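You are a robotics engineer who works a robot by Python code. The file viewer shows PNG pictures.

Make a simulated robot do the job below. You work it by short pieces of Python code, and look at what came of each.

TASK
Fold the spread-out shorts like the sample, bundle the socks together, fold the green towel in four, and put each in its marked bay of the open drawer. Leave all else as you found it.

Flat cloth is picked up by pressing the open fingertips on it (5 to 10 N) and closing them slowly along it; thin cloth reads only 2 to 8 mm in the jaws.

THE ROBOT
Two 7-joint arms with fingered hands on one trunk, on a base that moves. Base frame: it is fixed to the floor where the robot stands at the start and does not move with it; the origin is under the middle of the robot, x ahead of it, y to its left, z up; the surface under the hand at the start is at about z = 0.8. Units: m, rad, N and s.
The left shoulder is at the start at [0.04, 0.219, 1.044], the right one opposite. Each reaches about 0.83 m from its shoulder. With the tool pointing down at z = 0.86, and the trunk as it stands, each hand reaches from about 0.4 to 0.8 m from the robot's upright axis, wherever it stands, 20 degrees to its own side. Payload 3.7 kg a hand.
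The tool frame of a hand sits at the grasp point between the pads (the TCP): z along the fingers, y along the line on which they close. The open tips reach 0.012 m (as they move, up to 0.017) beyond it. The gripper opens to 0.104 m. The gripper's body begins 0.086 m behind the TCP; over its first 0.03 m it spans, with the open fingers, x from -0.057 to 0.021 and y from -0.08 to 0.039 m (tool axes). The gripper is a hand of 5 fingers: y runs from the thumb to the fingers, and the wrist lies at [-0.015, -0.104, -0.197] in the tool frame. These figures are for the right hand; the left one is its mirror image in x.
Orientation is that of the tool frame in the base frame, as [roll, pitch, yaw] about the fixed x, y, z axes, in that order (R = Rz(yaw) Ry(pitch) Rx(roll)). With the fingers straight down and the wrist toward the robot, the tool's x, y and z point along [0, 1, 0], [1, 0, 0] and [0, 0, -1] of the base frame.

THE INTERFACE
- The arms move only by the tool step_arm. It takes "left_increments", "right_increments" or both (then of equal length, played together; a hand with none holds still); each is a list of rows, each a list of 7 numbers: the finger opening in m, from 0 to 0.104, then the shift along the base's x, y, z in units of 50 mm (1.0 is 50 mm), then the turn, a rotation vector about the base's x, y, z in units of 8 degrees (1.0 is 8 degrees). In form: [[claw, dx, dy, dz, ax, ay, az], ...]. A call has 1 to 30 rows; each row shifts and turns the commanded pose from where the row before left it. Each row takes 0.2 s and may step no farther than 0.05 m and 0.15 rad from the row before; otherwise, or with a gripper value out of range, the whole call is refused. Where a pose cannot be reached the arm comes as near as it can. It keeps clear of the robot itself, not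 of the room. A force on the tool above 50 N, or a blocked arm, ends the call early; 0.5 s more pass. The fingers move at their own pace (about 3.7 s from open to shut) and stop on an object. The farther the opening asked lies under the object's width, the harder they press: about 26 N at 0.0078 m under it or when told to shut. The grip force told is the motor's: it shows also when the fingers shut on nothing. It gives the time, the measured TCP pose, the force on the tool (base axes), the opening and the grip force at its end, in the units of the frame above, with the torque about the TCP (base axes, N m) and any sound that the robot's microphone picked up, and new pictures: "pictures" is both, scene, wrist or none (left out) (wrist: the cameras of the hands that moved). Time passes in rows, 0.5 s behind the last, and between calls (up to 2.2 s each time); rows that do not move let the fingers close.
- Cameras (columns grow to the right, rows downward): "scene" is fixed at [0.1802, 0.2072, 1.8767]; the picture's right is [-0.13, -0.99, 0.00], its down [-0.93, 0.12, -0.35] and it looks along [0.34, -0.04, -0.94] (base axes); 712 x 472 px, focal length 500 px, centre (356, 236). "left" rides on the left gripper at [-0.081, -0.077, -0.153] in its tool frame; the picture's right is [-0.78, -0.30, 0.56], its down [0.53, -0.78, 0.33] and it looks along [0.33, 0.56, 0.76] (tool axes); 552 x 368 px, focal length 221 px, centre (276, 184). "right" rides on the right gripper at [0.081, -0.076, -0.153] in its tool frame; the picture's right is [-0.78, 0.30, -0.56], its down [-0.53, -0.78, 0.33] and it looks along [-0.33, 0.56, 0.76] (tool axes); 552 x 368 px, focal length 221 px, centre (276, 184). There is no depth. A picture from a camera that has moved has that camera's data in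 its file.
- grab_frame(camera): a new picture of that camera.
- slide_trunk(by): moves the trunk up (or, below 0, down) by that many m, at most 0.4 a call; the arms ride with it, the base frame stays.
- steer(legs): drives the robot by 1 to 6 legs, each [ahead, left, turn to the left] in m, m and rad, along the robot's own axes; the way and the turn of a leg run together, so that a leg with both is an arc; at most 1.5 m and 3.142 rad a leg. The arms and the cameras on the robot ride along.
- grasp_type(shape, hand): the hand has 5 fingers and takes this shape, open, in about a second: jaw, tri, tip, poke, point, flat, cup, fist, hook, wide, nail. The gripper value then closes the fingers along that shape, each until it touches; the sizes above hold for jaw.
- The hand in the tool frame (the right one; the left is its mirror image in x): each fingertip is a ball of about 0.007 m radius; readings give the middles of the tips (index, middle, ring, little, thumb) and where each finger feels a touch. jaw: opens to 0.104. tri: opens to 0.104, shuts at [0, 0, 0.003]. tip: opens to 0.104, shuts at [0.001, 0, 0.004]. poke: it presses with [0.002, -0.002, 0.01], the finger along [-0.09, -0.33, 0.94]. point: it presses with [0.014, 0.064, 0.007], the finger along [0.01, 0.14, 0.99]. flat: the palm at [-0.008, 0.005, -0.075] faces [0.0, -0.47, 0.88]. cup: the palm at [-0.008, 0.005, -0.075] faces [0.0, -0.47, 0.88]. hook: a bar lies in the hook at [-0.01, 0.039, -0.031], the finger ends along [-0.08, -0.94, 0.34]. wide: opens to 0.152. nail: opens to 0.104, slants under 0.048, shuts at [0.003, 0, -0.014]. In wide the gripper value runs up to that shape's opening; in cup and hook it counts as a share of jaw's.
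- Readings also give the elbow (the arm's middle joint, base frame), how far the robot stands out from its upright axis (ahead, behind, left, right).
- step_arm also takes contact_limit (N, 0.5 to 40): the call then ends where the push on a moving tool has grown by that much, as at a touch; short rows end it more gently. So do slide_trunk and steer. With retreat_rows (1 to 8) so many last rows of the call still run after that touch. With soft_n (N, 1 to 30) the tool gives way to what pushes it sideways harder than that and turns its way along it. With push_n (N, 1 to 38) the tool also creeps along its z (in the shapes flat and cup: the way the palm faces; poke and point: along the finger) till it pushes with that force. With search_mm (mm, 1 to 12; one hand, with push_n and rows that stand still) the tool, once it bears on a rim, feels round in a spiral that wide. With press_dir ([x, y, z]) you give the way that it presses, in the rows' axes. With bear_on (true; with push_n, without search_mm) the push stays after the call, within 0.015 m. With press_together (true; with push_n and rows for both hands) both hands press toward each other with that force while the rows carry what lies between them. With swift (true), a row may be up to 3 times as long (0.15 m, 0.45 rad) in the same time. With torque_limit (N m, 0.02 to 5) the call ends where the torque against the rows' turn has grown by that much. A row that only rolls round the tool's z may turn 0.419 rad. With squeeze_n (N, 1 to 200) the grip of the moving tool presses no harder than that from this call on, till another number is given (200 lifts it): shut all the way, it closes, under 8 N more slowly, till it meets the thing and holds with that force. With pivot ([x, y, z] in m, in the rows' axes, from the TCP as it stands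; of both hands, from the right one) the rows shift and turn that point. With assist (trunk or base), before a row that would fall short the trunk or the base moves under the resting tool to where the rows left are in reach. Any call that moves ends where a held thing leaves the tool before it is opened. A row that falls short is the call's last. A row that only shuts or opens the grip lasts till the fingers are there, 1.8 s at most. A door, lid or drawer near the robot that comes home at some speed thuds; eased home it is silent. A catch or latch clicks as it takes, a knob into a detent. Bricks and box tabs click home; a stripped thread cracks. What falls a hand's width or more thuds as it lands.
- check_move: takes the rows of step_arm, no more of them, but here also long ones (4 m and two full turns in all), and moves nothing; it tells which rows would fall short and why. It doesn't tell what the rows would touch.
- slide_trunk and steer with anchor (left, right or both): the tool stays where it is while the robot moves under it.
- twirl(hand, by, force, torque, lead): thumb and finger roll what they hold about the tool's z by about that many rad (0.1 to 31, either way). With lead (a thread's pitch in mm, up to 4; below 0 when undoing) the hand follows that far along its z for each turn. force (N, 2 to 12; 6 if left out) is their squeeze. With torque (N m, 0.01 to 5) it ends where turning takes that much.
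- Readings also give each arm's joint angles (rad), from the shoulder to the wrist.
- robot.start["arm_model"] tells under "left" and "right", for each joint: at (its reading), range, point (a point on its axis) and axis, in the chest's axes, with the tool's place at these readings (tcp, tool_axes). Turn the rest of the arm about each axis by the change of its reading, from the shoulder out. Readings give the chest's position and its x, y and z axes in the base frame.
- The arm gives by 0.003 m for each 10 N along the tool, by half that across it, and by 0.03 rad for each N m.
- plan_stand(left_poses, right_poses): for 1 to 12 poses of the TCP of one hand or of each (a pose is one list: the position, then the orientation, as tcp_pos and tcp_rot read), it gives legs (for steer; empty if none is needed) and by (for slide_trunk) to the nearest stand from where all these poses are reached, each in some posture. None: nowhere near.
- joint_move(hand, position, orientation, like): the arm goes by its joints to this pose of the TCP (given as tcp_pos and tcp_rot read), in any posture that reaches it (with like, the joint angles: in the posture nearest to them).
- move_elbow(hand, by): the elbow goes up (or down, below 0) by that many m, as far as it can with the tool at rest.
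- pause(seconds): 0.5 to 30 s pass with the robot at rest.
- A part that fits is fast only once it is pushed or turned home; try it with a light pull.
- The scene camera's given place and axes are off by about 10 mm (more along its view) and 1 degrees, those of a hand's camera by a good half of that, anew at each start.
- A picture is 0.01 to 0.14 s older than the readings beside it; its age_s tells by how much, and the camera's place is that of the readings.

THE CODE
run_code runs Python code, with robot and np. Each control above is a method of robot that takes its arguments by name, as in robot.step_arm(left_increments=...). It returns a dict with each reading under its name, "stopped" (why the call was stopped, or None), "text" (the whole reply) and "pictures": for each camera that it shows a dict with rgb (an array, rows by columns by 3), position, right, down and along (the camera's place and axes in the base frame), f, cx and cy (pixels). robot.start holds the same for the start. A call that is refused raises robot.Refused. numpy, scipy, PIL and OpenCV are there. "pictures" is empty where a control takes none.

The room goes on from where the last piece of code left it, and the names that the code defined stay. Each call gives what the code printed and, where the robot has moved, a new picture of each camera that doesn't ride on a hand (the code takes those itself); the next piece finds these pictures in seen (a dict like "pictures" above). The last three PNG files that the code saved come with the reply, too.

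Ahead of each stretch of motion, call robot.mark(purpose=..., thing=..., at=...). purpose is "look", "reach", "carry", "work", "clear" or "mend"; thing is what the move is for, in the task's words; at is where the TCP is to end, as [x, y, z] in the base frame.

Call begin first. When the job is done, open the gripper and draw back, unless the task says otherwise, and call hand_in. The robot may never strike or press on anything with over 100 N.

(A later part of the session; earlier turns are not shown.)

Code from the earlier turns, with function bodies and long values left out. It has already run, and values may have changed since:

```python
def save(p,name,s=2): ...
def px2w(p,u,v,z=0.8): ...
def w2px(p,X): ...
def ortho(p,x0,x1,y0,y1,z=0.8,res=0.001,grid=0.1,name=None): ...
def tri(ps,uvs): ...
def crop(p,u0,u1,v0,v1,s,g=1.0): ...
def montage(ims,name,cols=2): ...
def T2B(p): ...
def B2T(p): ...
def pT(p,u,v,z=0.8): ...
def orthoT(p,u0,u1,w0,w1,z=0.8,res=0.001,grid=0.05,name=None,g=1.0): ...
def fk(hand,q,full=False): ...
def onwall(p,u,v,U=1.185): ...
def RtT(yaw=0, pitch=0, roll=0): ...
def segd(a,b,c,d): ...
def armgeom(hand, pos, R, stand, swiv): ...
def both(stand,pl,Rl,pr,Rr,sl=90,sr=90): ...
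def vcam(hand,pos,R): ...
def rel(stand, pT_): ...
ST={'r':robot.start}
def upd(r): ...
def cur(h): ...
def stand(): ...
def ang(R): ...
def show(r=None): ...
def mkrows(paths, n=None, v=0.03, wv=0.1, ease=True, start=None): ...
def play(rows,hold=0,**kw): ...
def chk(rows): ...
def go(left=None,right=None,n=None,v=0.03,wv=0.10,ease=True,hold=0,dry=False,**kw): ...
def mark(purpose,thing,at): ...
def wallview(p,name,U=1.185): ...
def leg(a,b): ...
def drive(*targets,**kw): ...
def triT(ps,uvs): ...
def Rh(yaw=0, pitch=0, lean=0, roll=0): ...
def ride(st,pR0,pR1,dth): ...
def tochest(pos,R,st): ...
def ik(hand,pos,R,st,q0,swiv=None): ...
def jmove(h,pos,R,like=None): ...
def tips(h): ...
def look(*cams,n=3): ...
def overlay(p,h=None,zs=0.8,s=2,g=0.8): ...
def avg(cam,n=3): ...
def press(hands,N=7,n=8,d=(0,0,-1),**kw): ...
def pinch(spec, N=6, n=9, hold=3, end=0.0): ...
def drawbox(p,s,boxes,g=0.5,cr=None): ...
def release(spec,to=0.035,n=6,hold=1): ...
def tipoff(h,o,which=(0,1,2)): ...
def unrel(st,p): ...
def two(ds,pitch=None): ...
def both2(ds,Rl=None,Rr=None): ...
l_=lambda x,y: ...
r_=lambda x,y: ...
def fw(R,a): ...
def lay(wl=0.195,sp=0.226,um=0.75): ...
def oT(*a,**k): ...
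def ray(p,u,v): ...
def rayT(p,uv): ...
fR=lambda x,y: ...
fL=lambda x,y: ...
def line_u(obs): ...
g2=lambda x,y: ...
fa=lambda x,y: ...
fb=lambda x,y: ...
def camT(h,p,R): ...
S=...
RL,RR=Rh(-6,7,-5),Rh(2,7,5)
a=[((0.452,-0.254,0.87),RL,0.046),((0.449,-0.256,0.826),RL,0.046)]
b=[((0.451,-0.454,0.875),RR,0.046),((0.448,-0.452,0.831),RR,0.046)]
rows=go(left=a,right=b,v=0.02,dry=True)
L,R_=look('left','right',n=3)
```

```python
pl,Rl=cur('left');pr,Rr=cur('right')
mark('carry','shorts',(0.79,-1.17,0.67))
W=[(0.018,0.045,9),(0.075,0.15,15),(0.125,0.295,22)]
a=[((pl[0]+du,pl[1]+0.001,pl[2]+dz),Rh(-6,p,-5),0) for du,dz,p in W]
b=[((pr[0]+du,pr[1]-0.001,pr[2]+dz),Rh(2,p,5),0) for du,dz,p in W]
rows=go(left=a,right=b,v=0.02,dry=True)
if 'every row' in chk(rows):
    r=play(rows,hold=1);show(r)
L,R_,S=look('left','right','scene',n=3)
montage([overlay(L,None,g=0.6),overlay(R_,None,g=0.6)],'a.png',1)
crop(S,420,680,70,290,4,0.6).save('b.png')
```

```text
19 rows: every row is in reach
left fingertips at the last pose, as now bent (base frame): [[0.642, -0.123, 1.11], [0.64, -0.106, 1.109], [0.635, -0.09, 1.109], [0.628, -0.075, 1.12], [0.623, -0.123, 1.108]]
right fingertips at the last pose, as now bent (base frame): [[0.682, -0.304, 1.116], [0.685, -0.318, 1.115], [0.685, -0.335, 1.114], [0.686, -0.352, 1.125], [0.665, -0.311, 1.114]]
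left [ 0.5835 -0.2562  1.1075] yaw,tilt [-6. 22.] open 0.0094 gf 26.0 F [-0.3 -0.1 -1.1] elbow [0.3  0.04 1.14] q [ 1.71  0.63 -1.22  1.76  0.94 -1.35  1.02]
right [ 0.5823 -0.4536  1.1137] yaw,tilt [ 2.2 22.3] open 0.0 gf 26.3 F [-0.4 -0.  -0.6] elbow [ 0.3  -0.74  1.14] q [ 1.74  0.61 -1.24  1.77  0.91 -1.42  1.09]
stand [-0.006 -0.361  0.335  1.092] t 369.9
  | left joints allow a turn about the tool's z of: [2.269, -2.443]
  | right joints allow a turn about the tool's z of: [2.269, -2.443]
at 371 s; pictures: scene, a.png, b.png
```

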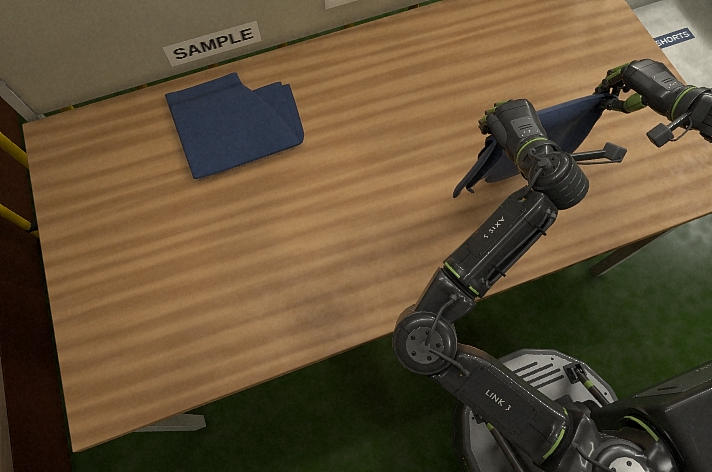

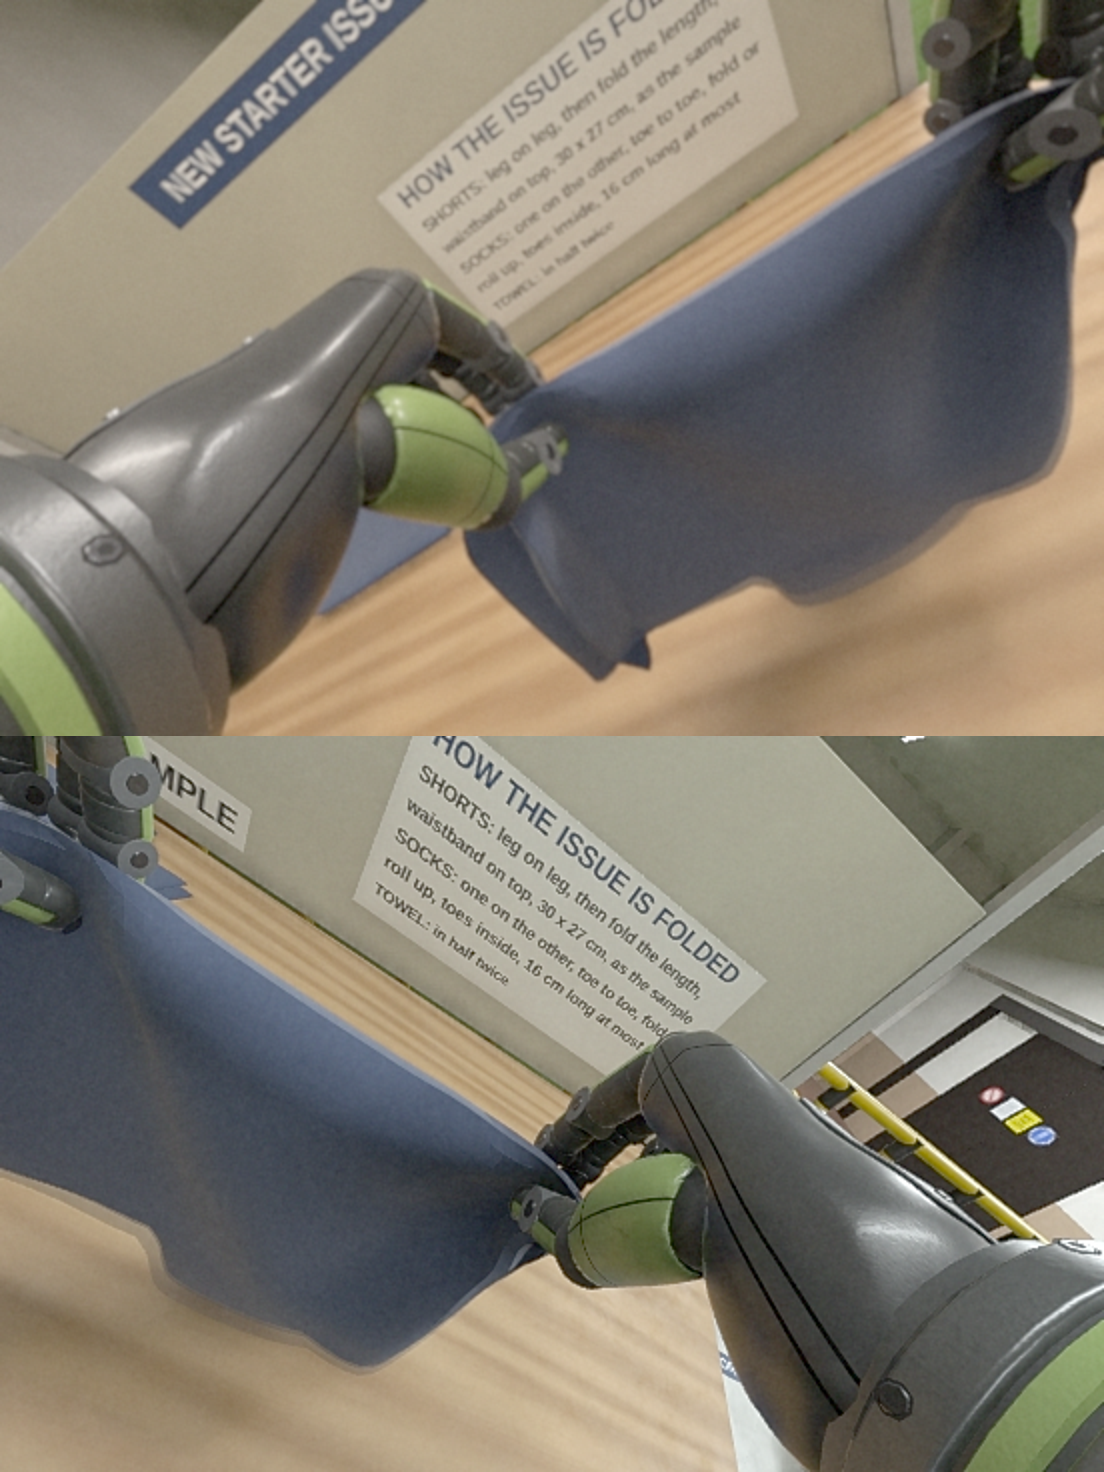

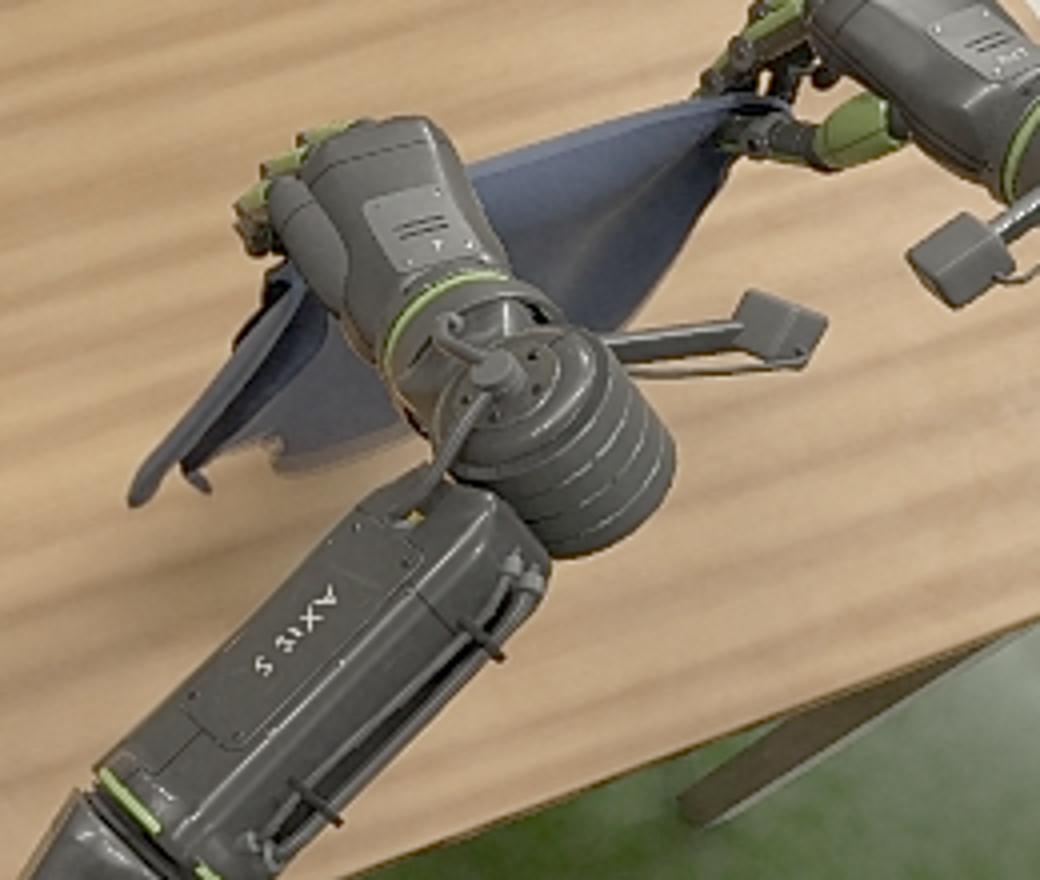

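```python
print(ST['r']['right_fingertips'],ST['r']['left_fingertips'])
triT([S,L],[(453.8,195.3),g2(600,680)])
triT([S,L],[(472,192.6),g2(648,668)])
triT([L,R_],[g2(1045,478),g2(370,1372-736)])
triT([L,R_,S],[g2(762,578),g2(145,1228-736),(420+272/4,70+437/4)])
triT([L,R_,S],[g2(800,603),g2(162,1290-736),(420+278/4,70+470/4)])
montage([crop(L,440,552,0,140,6,0.55),crop(R_,220,340,170,300,6,0.55),crop(L,215,345,180,350,5,0.5),crop(S,580,660,70,130,10,0.6)],'a.png',2)
```

```text
[[0.0058, 0.0123, 0.0059], [-0.0103, 0.0086, 0.004], [-0.027, 0.0006, 0.0012], [-0.0437, 0.0029, -0.0122], [0.0035, -0.0038, 0.0007]] [[-0.0041, 0.0161, 0.0047], [0.0105, 0.0137, 0.0046], [0.0274, 0.009, 0.0012], [0.042, 0.0092, -0.0116], [-0.004, -0.0025, -0.0011]]
[ 0.5614 -0.177   0.9438] [[-0.2, -0.7], [0.4, 1.3]]
[ 0.5519 -0.2117  0.9512] [[-0.3, -0.9], [0.7, 1.8]]
[ 0.5789 -0.4605  0.8837] [[-4.2, -3.4], [-1.8, 3.8]]
[ 0.5994 -0.2878  0.8841] [[-1.6, -0.6], [-5.8, 6.8], [-0.6, -3.5]]
[ 0.5972 -0.3052  0.8245] [[2.5, -2.1], [-5.7, 2.4], [-1.2, -1.5]]
at 371 s; pictures: a.png
```

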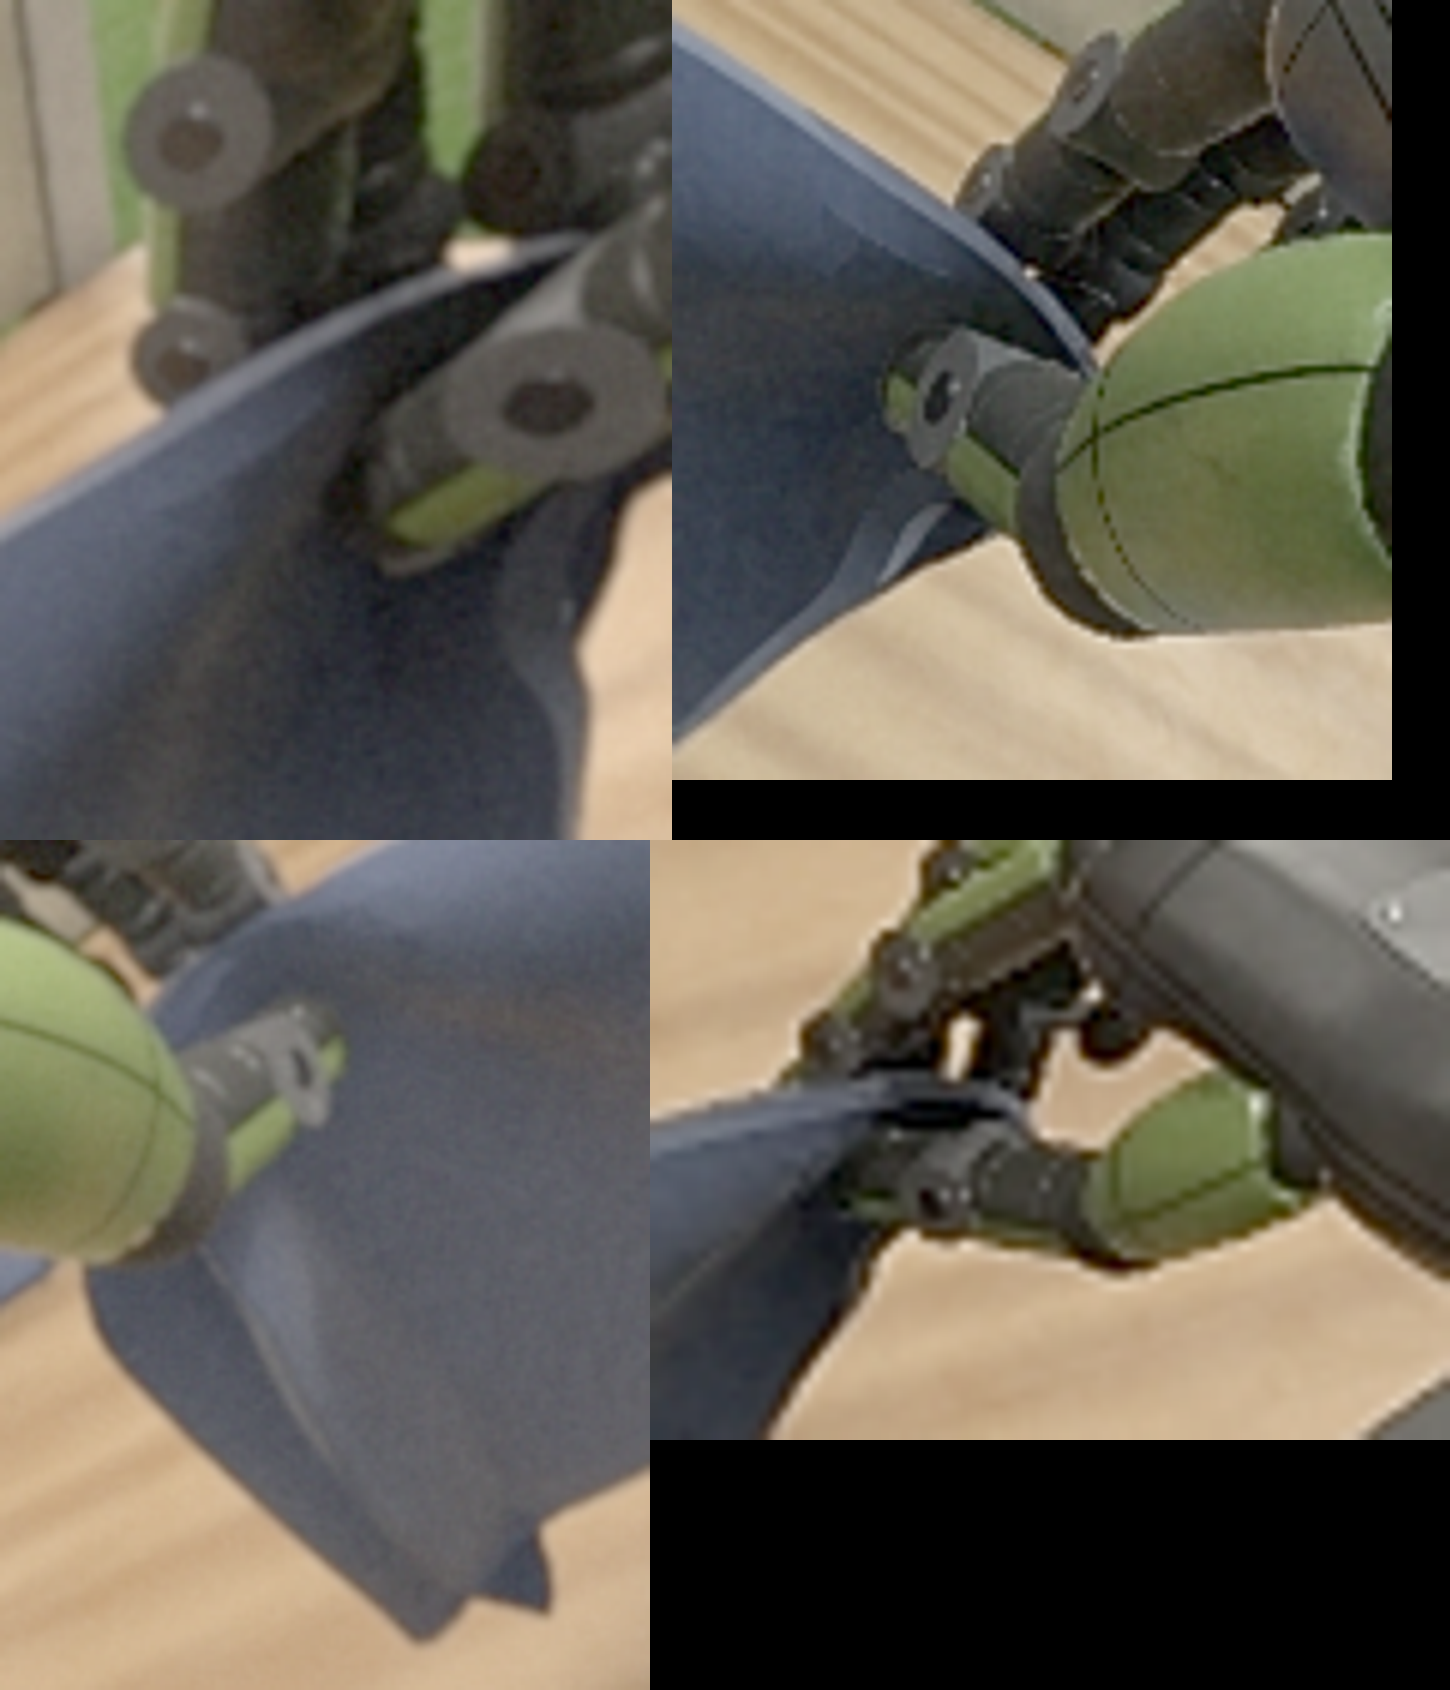

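```python
print('leg foot',pT(S,595,274,0.0))
r=drive((0.04,-0.99,0),(0.235,-1.195,0))
L,R_,S=look('left','right','scene',n=3)
montage([overlay(L,None,g=0.6),overlay(R_,None,g=0.6)],'a.png',1)
crop(S,560,712,0,160,5,0.6).save('b.png')
print(ST['r']['right_fingertips'],ST['r']['left_fingertips'])
```

```text
leg foot [ 0.40351736 -0.89686679  0.        ]
legs [[ 0.044 -0.63  -0.006]
 [ 0.195 -0.205  0.   ]]
left [ 0.8188 -1.0946  1.107 ] yaw,tilt [-6.7 22. ] open 0.0094 gf 26.2 F [-0.4 -0.5 -1.4] elbow [ 0.54 -0.8   1.14] q [ 1.71  0.63 -1.22  1.76  0.94 -1.34  1.02]
right [ 0.8154 -1.2921  1.1126] yaw,tilt [ 1.4 22.2] open 0.0 gf 26.0 F [-0.4 -0.3 -0.9] elbow [ 0.53 -1.57  1.14] q [ 1.74  0.61 -1.24  1.76  0.91 -1.41  1.09]
stand [ 0.228 -1.187 -0.639  1.092] t 378.3
[[0.0058, 0.0123, 0.0059], [-0.0103, 0.0086, 0.004], [-0.027, 0.0006, 0.0012], [-0.0437, 0.0029, -0.0122], [0.0035, -0.0038, 0.0007]] [[-0.0041, 0.0161, 0.0047], [0.0105, 0.0137, 0.0046], [0.0274, 0.009, 0.0012], [0.042, 0.0092, -0.0116], [-0.004, -0.0025, -0.0011]]
at 380 s; pictures: scene, a.png, b.png
```

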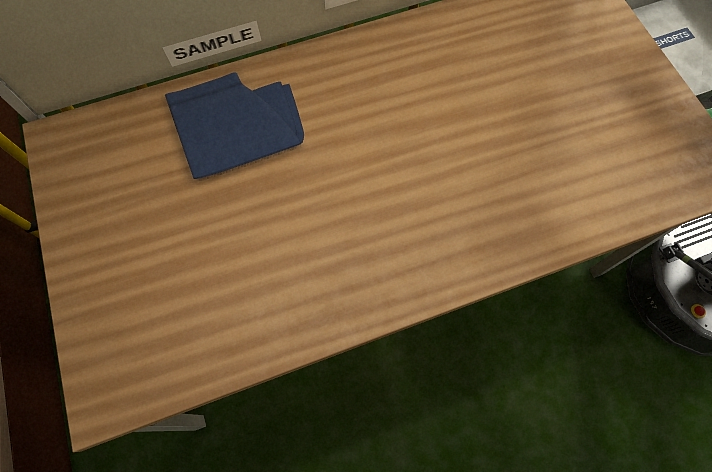

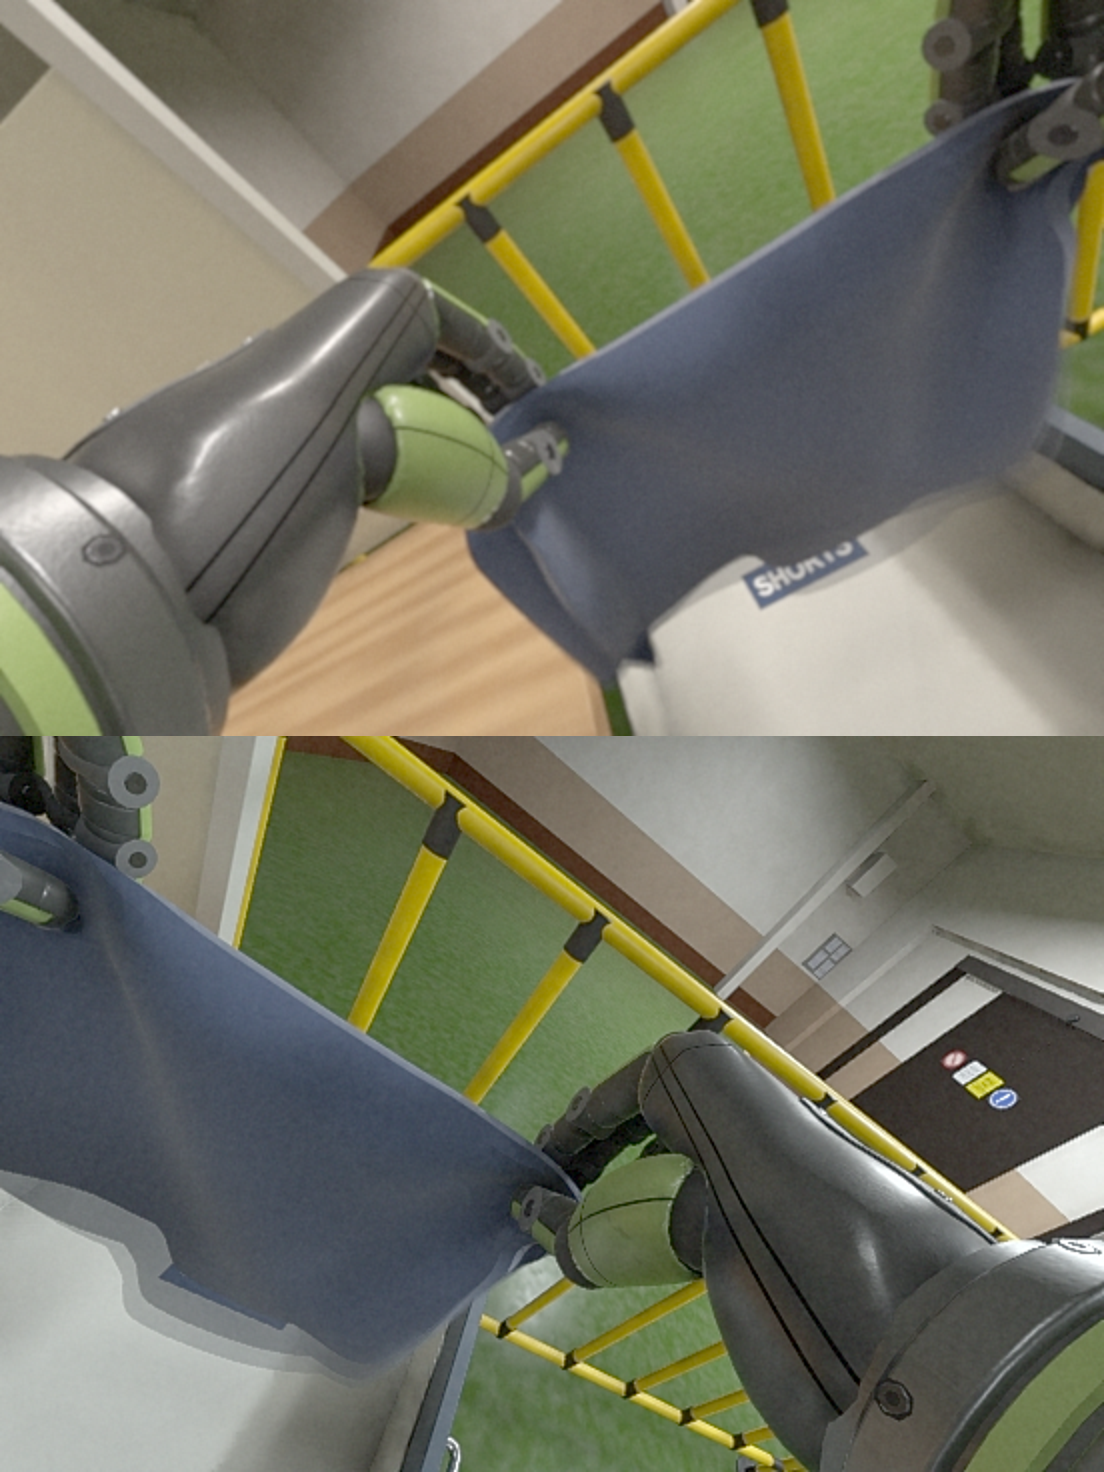

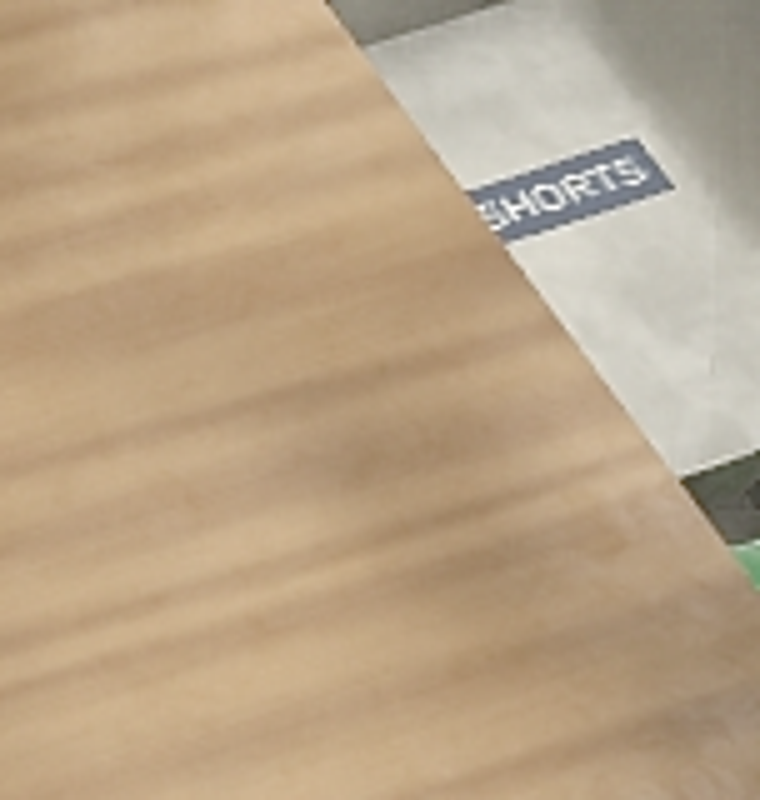

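```python
print('label',pT(L,*g2(744,578),0.635),pT(L,*g2(762,607),0.635))
def pair(W,wl=-1.09,sp=0.197):
    return [((u,wl,z),Rh(-6,p,-5),0) for u,z,p in W],[((u-0.001,wl-sp,z+0.005),Rh(2,p,5),0) for u,z,p in W]
a,b=pair([(0.93,1.04,28),(1.01,0.97,33),(1.03,0.93,34)])
for x,y in zip(a,b): print(both(stand(),x[0],x[1],y[0],y[1]))
rows=go(left=a,right=b,v=0.018,dry=True)
if 'every row' in chk(rows):
    r=play(rows,hold=2);show(r)
    L,R_,S=look('left','right','scene',n=1)
    montage([overlay(L,None,g=0.6),overlay(R_,None,g=0.6)],'a.png',1)
    crop(S,560,712,0,160,5,0.6).save('b.png')
```

```text
label [ 0.95451869 -1.09515994  0.635     ] [ 0.91713394 -1.09570853  0.635     ]
[ 0.491 47.391  0.269  0.494 51.259  0.265  0.023]
[ 0.555 28.882  0.255  0.557 32.797  0.25   0.024]
[ 0.576 21.444  0.246  0.578 25.382  0.24   0.024]
18 rows: every row is in reach
left fingertips at the last pose, as now bent (base frame): [[1.262, -0.834, 0.935], [1.26, -0.819, 0.933], [1.252, -0.803, 0.932], [1.244, -0.789, 0.942], [1.244, -0.836, 0.93]]
right fingertips at the last pose, as now bent (base frame): [[1.301, -1.014, 0.938], [1.301, -1.032, 0.936], [1.299, -1.049, 0.933], [1.298, -1.067, 0.944], [1.285, -1.021, 0.933]]
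left [ 1.0297 -1.0894  0.9298] yaw,tilt [-6.5 34.3] open 0.0048 gf 26.0 F [-0.4 -1.6 -1.3] elbow [ 0.57 -0.9   1.03] q [ 1.36  0.29 -1.29  0.87  0.5  -0.51  0.91]
right [ 1.0283 -1.2856  0.9346] yaw,tilt [ 2.2 34.2] open 0.0 gf 26.0 F [-0.1  0.9 -0.7] elbow [ 0.57 -1.47  1.04] q [ 1.38  0.25 -1.32  0.86  0.41 -0.58  1.04]
stand [ 0.228 -1.187 -0.639  1.094] t 384.9
  | left_mean force: [-0.22, -1.09, -1.18]
  | right_mean force: [-0.07, 0.44, -0.7]
  | left joints allow a turn about the tool's z of: [0.175, -1.047]
  | right joints allow a turn about the tool's z of: [0.873, -0.175]
at 385 s; pictures: scene, a.png, b.png
```

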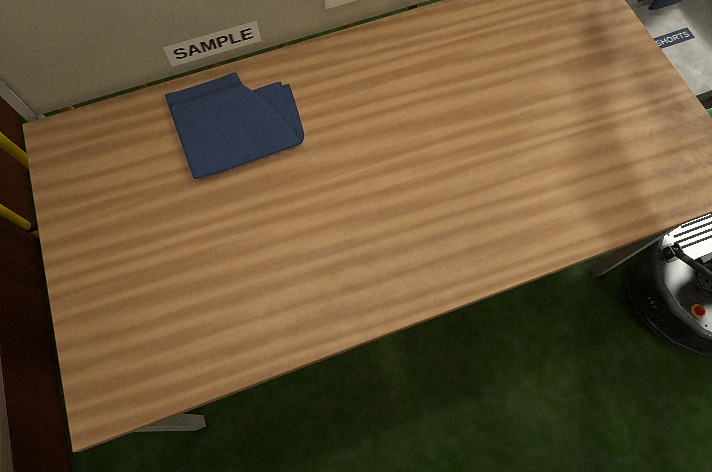

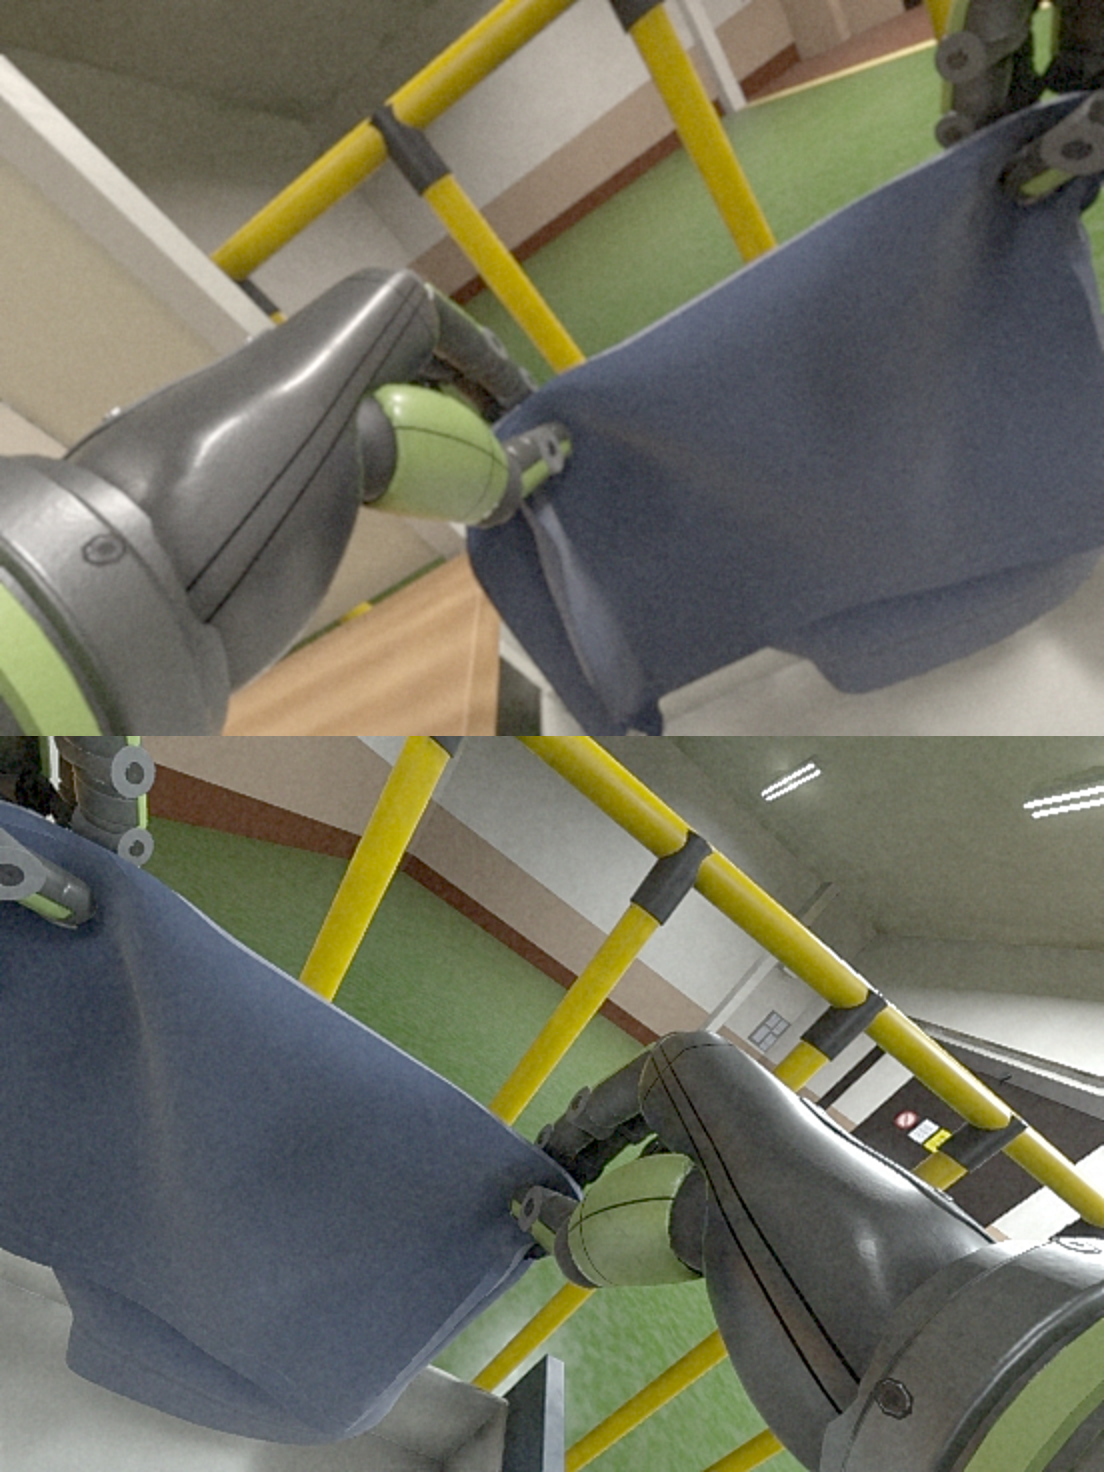

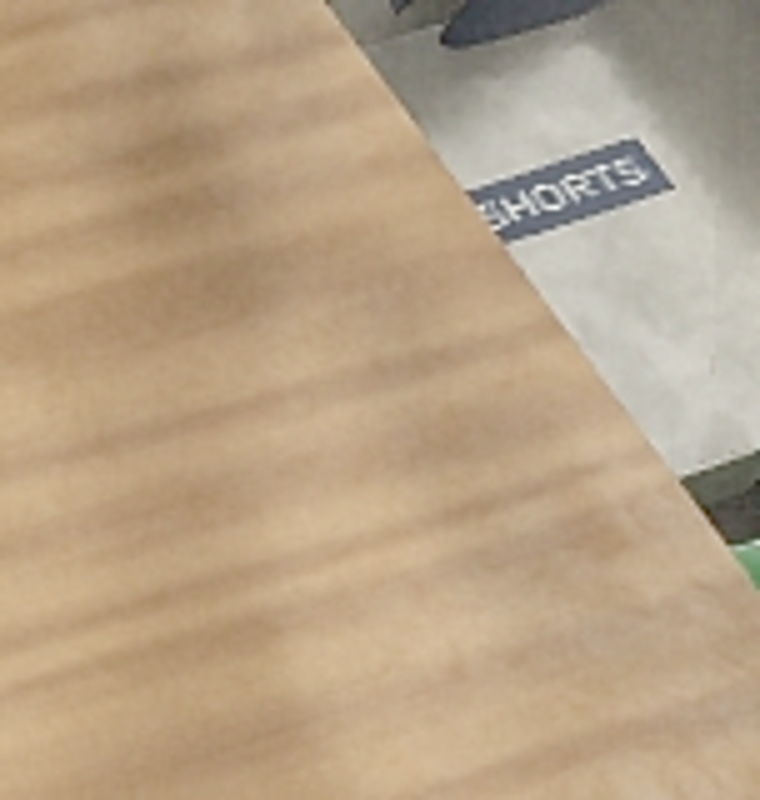

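```python
L,R_,S=look('left','right','scene',n=1)
triT([L,R_],[g2(848,692),g2(68,1360-736)])
triT([S,L,R_],[(649,9),g2(848,692),g2(68,1360-736)])
triT([L,R_],[g2(772,648),g2(52,1268-736)])
montage([crop(L,280,552,230,368,4,0.6),crop(R_,0,272,230,368,4,0.6)],'a.png',1)
```

```text
[ 1.0403 -1.1327  0.6693] [[-3.3, -4.9], [-4.5, 5.0]]
[ 1.0497 -1.1295  0.6458] [[-0.1, -1.0], [-4.1, -2.3], [-3.0, 7.0]]
[ 1.0417 -1.1111  0.7374] [[-3.3, -5.4], [-5.5, 5.5]]
at 386 s; pictures: a.png
```

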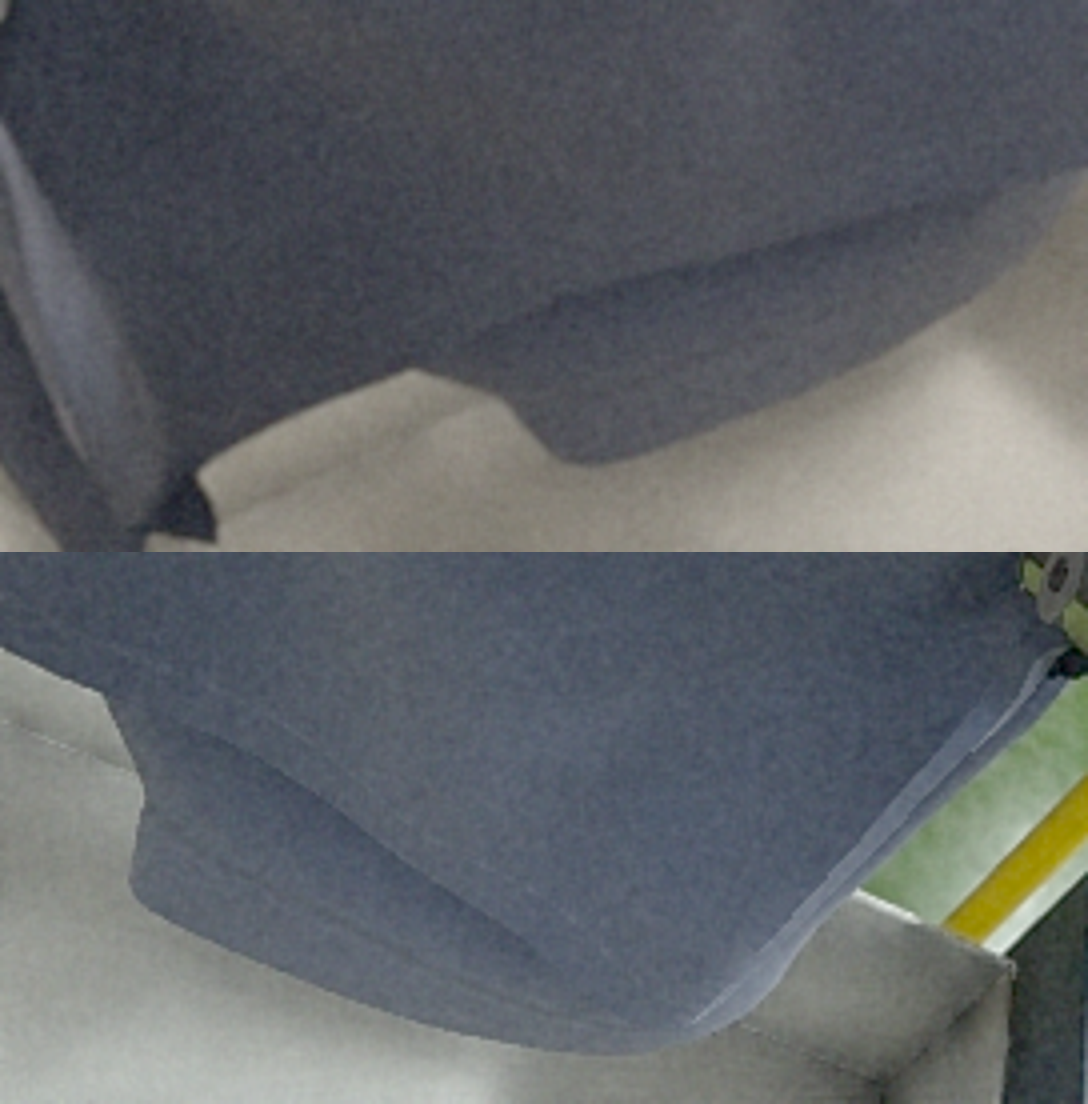

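```python
a,b=pair([(1.027,0.903,34),(0.99,0.87,32),(0.958,0.83,29),(0.915,0.797,26),(0.862,0.766,21)],wl=-1.09,sp=0.195)
rows=go(left=a,right=b,v=0.018,dry=True)
if 'every row' in chk(rows):
    r=play(rows,hold=0);show(r)
    L,R_,S=look('left','right','scene',n=3)
    montage([overlay(L,None,g=0.55),overlay(R_,None,g=0.55)],'a.png',1)
    crop(S,560,712,0,160,5,0.6).save('b.png')
```

```text
16 rows: every row is in reach
left fingertips at the last pose, as now bent (base frame): [[1.098, -0.868, 0.767], [1.094, -0.857, 0.765], [1.085, -0.841, 0.765], [1.08, -0.827, 0.776], [1.081, -0.874, 0.766]]
right fingertips at the last pose, as now bent (base frame): [[1.138, -1.051, 0.772], [1.138, -1.069, 0.77], [1.135, -1.086, 0.769], [1.137, -1.103, 0.781], [1.121, -1.058, 0.77]]
left [ 0.861  -1.0901  0.7658] yaw,tilt [-5.8 21.4] open 0.0044 gf 26.3 F [-0.5 -0.4 -0.5] elbow [ 0.51 -0.82  0.94] q [ 1.    0.56 -1.31  1.54  0.21 -0.85  1.23]
right [ 0.8605 -1.2858  0.7717] yaw,tilt [ 1.9 21.7] open 0.0 gf 26.2 F [-0.2 -0.1 -0.4] elbow [ 0.51 -1.55  0.95] q [ 1.05  0.53 -1.38  1.54  0.18 -0.92  1.34]
stand [ 0.228 -1.187 -0.639  1.091] t 389.6
  | left joints allow a turn about the tool's z of: [0.698, -2.269]
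  | right joints allow a turn about the tool's z of: [2.269, -1.047]
at 390 s; pictures: scene, a.png, b.png
```

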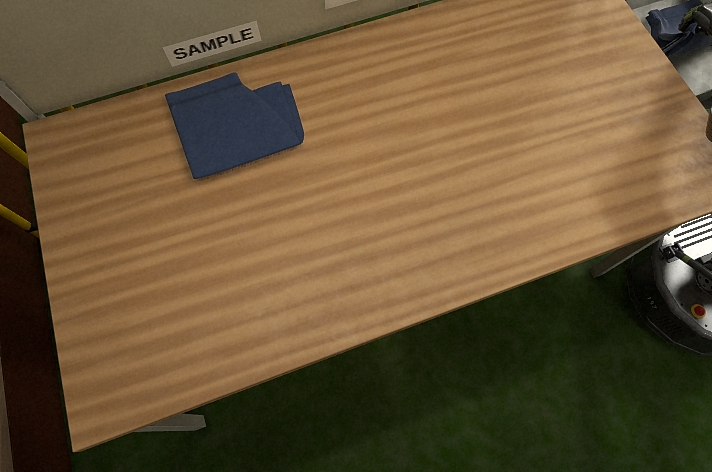

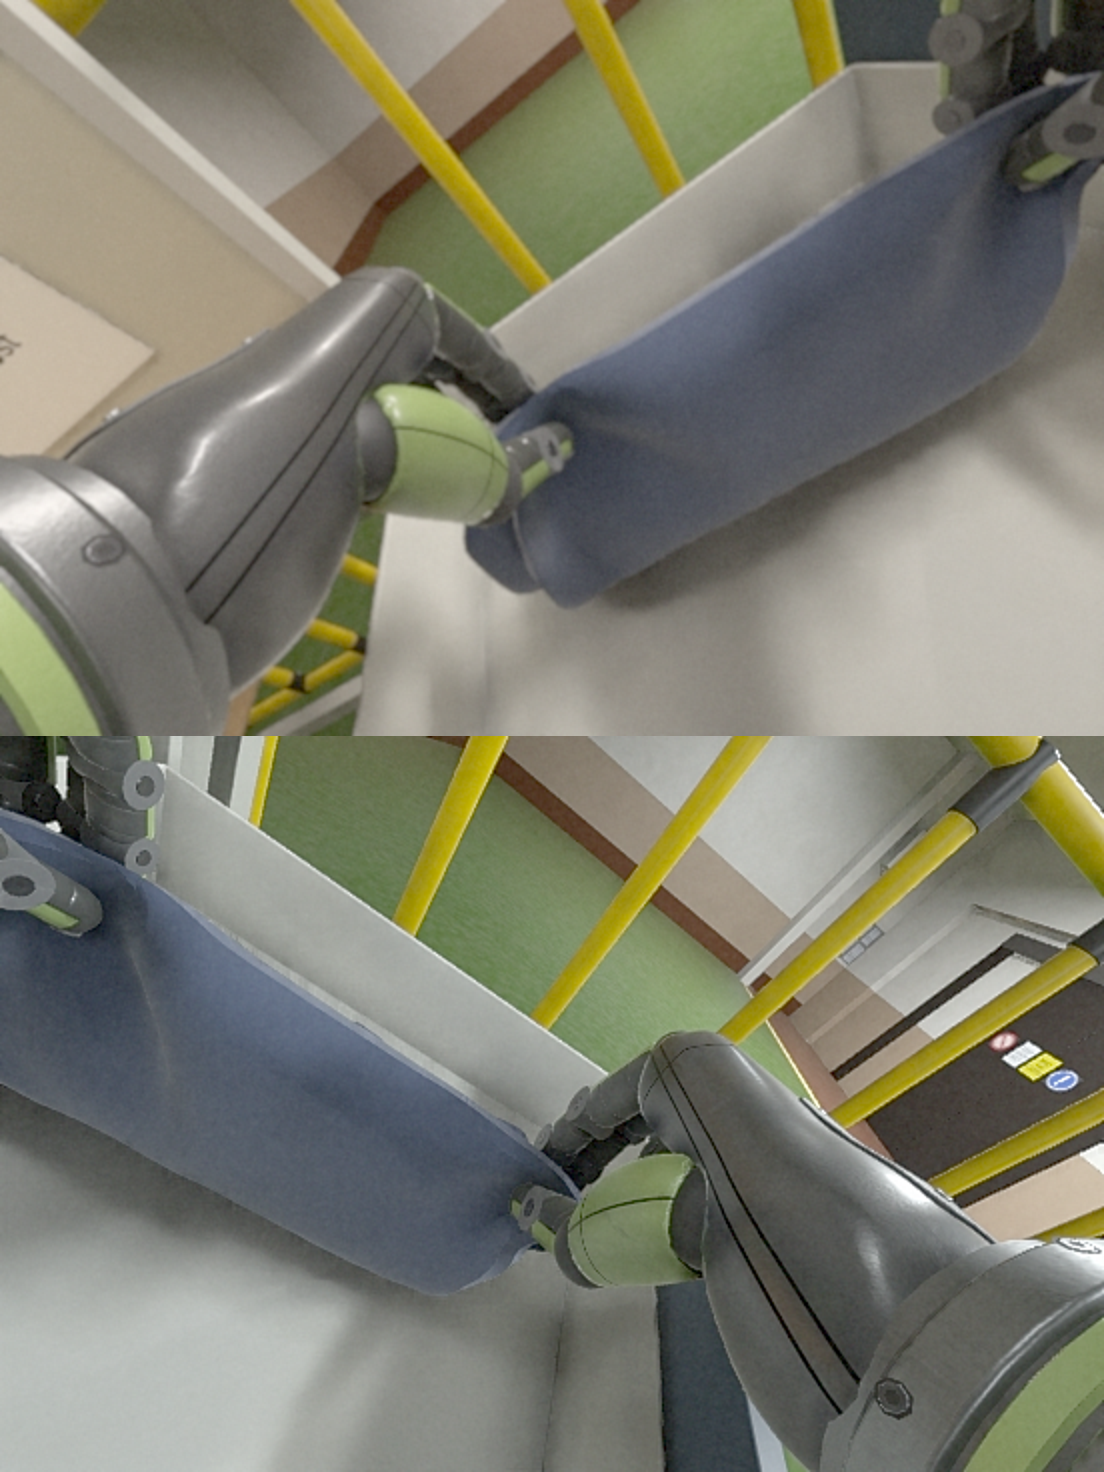

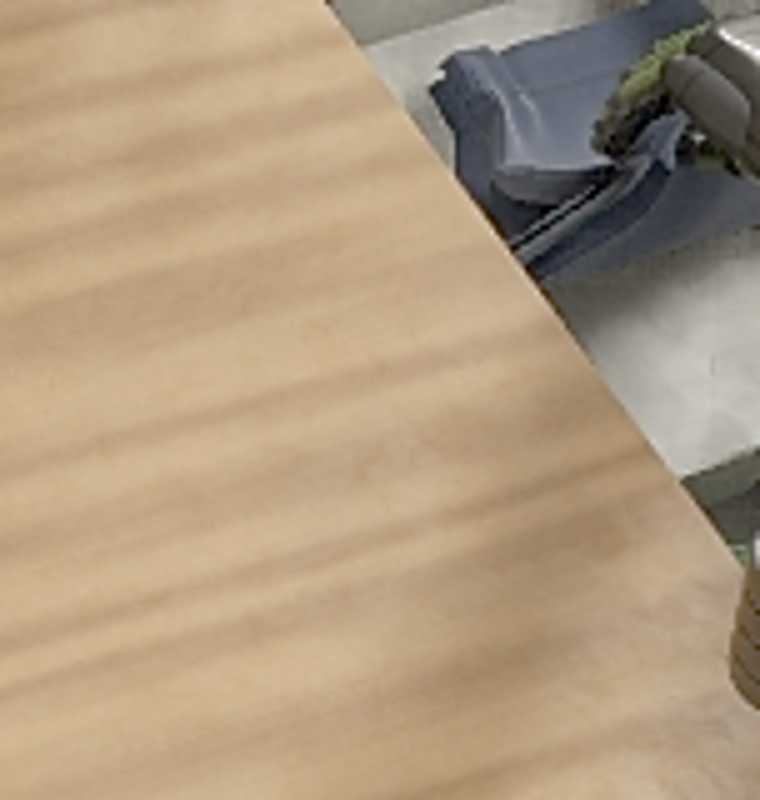

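```python
a,b=pair([(0.818,0.728,16),(0.79,0.685,11)],wl=-1.09,sp=0.195)
rows=go(left=a,right=b,v=0.016,dry=True)
if 'every row' in chk(rows):
    r=play(rows,hold=0);show(r)
    a,b=pair([(0.783,0.661,9)],wl=-1.09,sp=0.195)
    r=go(left=a,right=b,v=0.007,contact_limit=4)
    L,R_,S=look('left','right','scene',n=3)
    montage([overlay(L,None,g=0.55),overlay(R_,None,g=0.55)],'a.png',1)
    crop(S,560,712,0,160,5,0.6).save('b.png')
```

```text
9 rows: every row is in reach
left fingertips at the last pose, as now bent (base frame): [[1.029, -0.884, 0.683], [1.024, -0.873, 0.682], [1.016, -0.857, 0.683], [1.013, -0.842, 0.695], [1.011, -0.89, 0.684]]
right fingertips at the last pose, as now bent (base frame): [[1.068, -1.066, 0.687], [1.067, -1.084, 0.687], [1.065, -1.101, 0.687], [1.069, -1.118, 0.699], [1.051, -1.073, 0.689]]
left [ 0.79   -1.0901  0.6851] yaw,tilt [-5.6 12.3] open 0.0044 gf 25.6 F [-0.3 -0.2 -0.2] elbow [ 0.49 -0.81  0.92] q [ 0.87  0.59 -1.36  1.6   0.22 -0.9   1.27]
right [ 0.7892 -1.2842  0.6903] yaw,tilt [ 1.8 12.4] open 0.0 gf 25.7 F [ 0.3 -0.5 -0.1] elbow [ 0.49 -1.56  0.93] q [ 0.93  0.56 -1.43  1.6   0.21 -0.97  1.37]
stand [ 0.228 -1.187 -0.639  1.091] t 391.9
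  | left joints allow a turn about the tool's z of: [0.698, -2.618]
  | right joints allow a turn about the tool's z of: [2.443, -0.873]
left [ 0.7837 -1.0899  0.6619] yaw,tilt [-6.3 10.2] open 0.0044 gf 26.5 F [-0.6 -0.2  1.3] elbow [ 0.48 -0.82  0.91] q [ 0.85  0.57 -1.37  1.55  0.24 -0.87  1.25]
right [ 0.7822 -1.2854  0.6664] yaw,tilt [2.3 9.7] open 0.0 gf 26.0 F [ 0.8 -0.3  1.8] elbow [ 0.49 -1.56  0.92] q [ 0.92  0.55 -1.46  1.55  0.24 -0.94  1.36]
stand [ 0.228 -1.187 -0.639  1.092] t 393.8
  | left joints allow a turn about the tool's z of: [0.698, -2.269]
  | right joints allow a turn about the tool's z of: [2.269, -1.047]
at 394 s; pictures: scene, a.png, b.png
```

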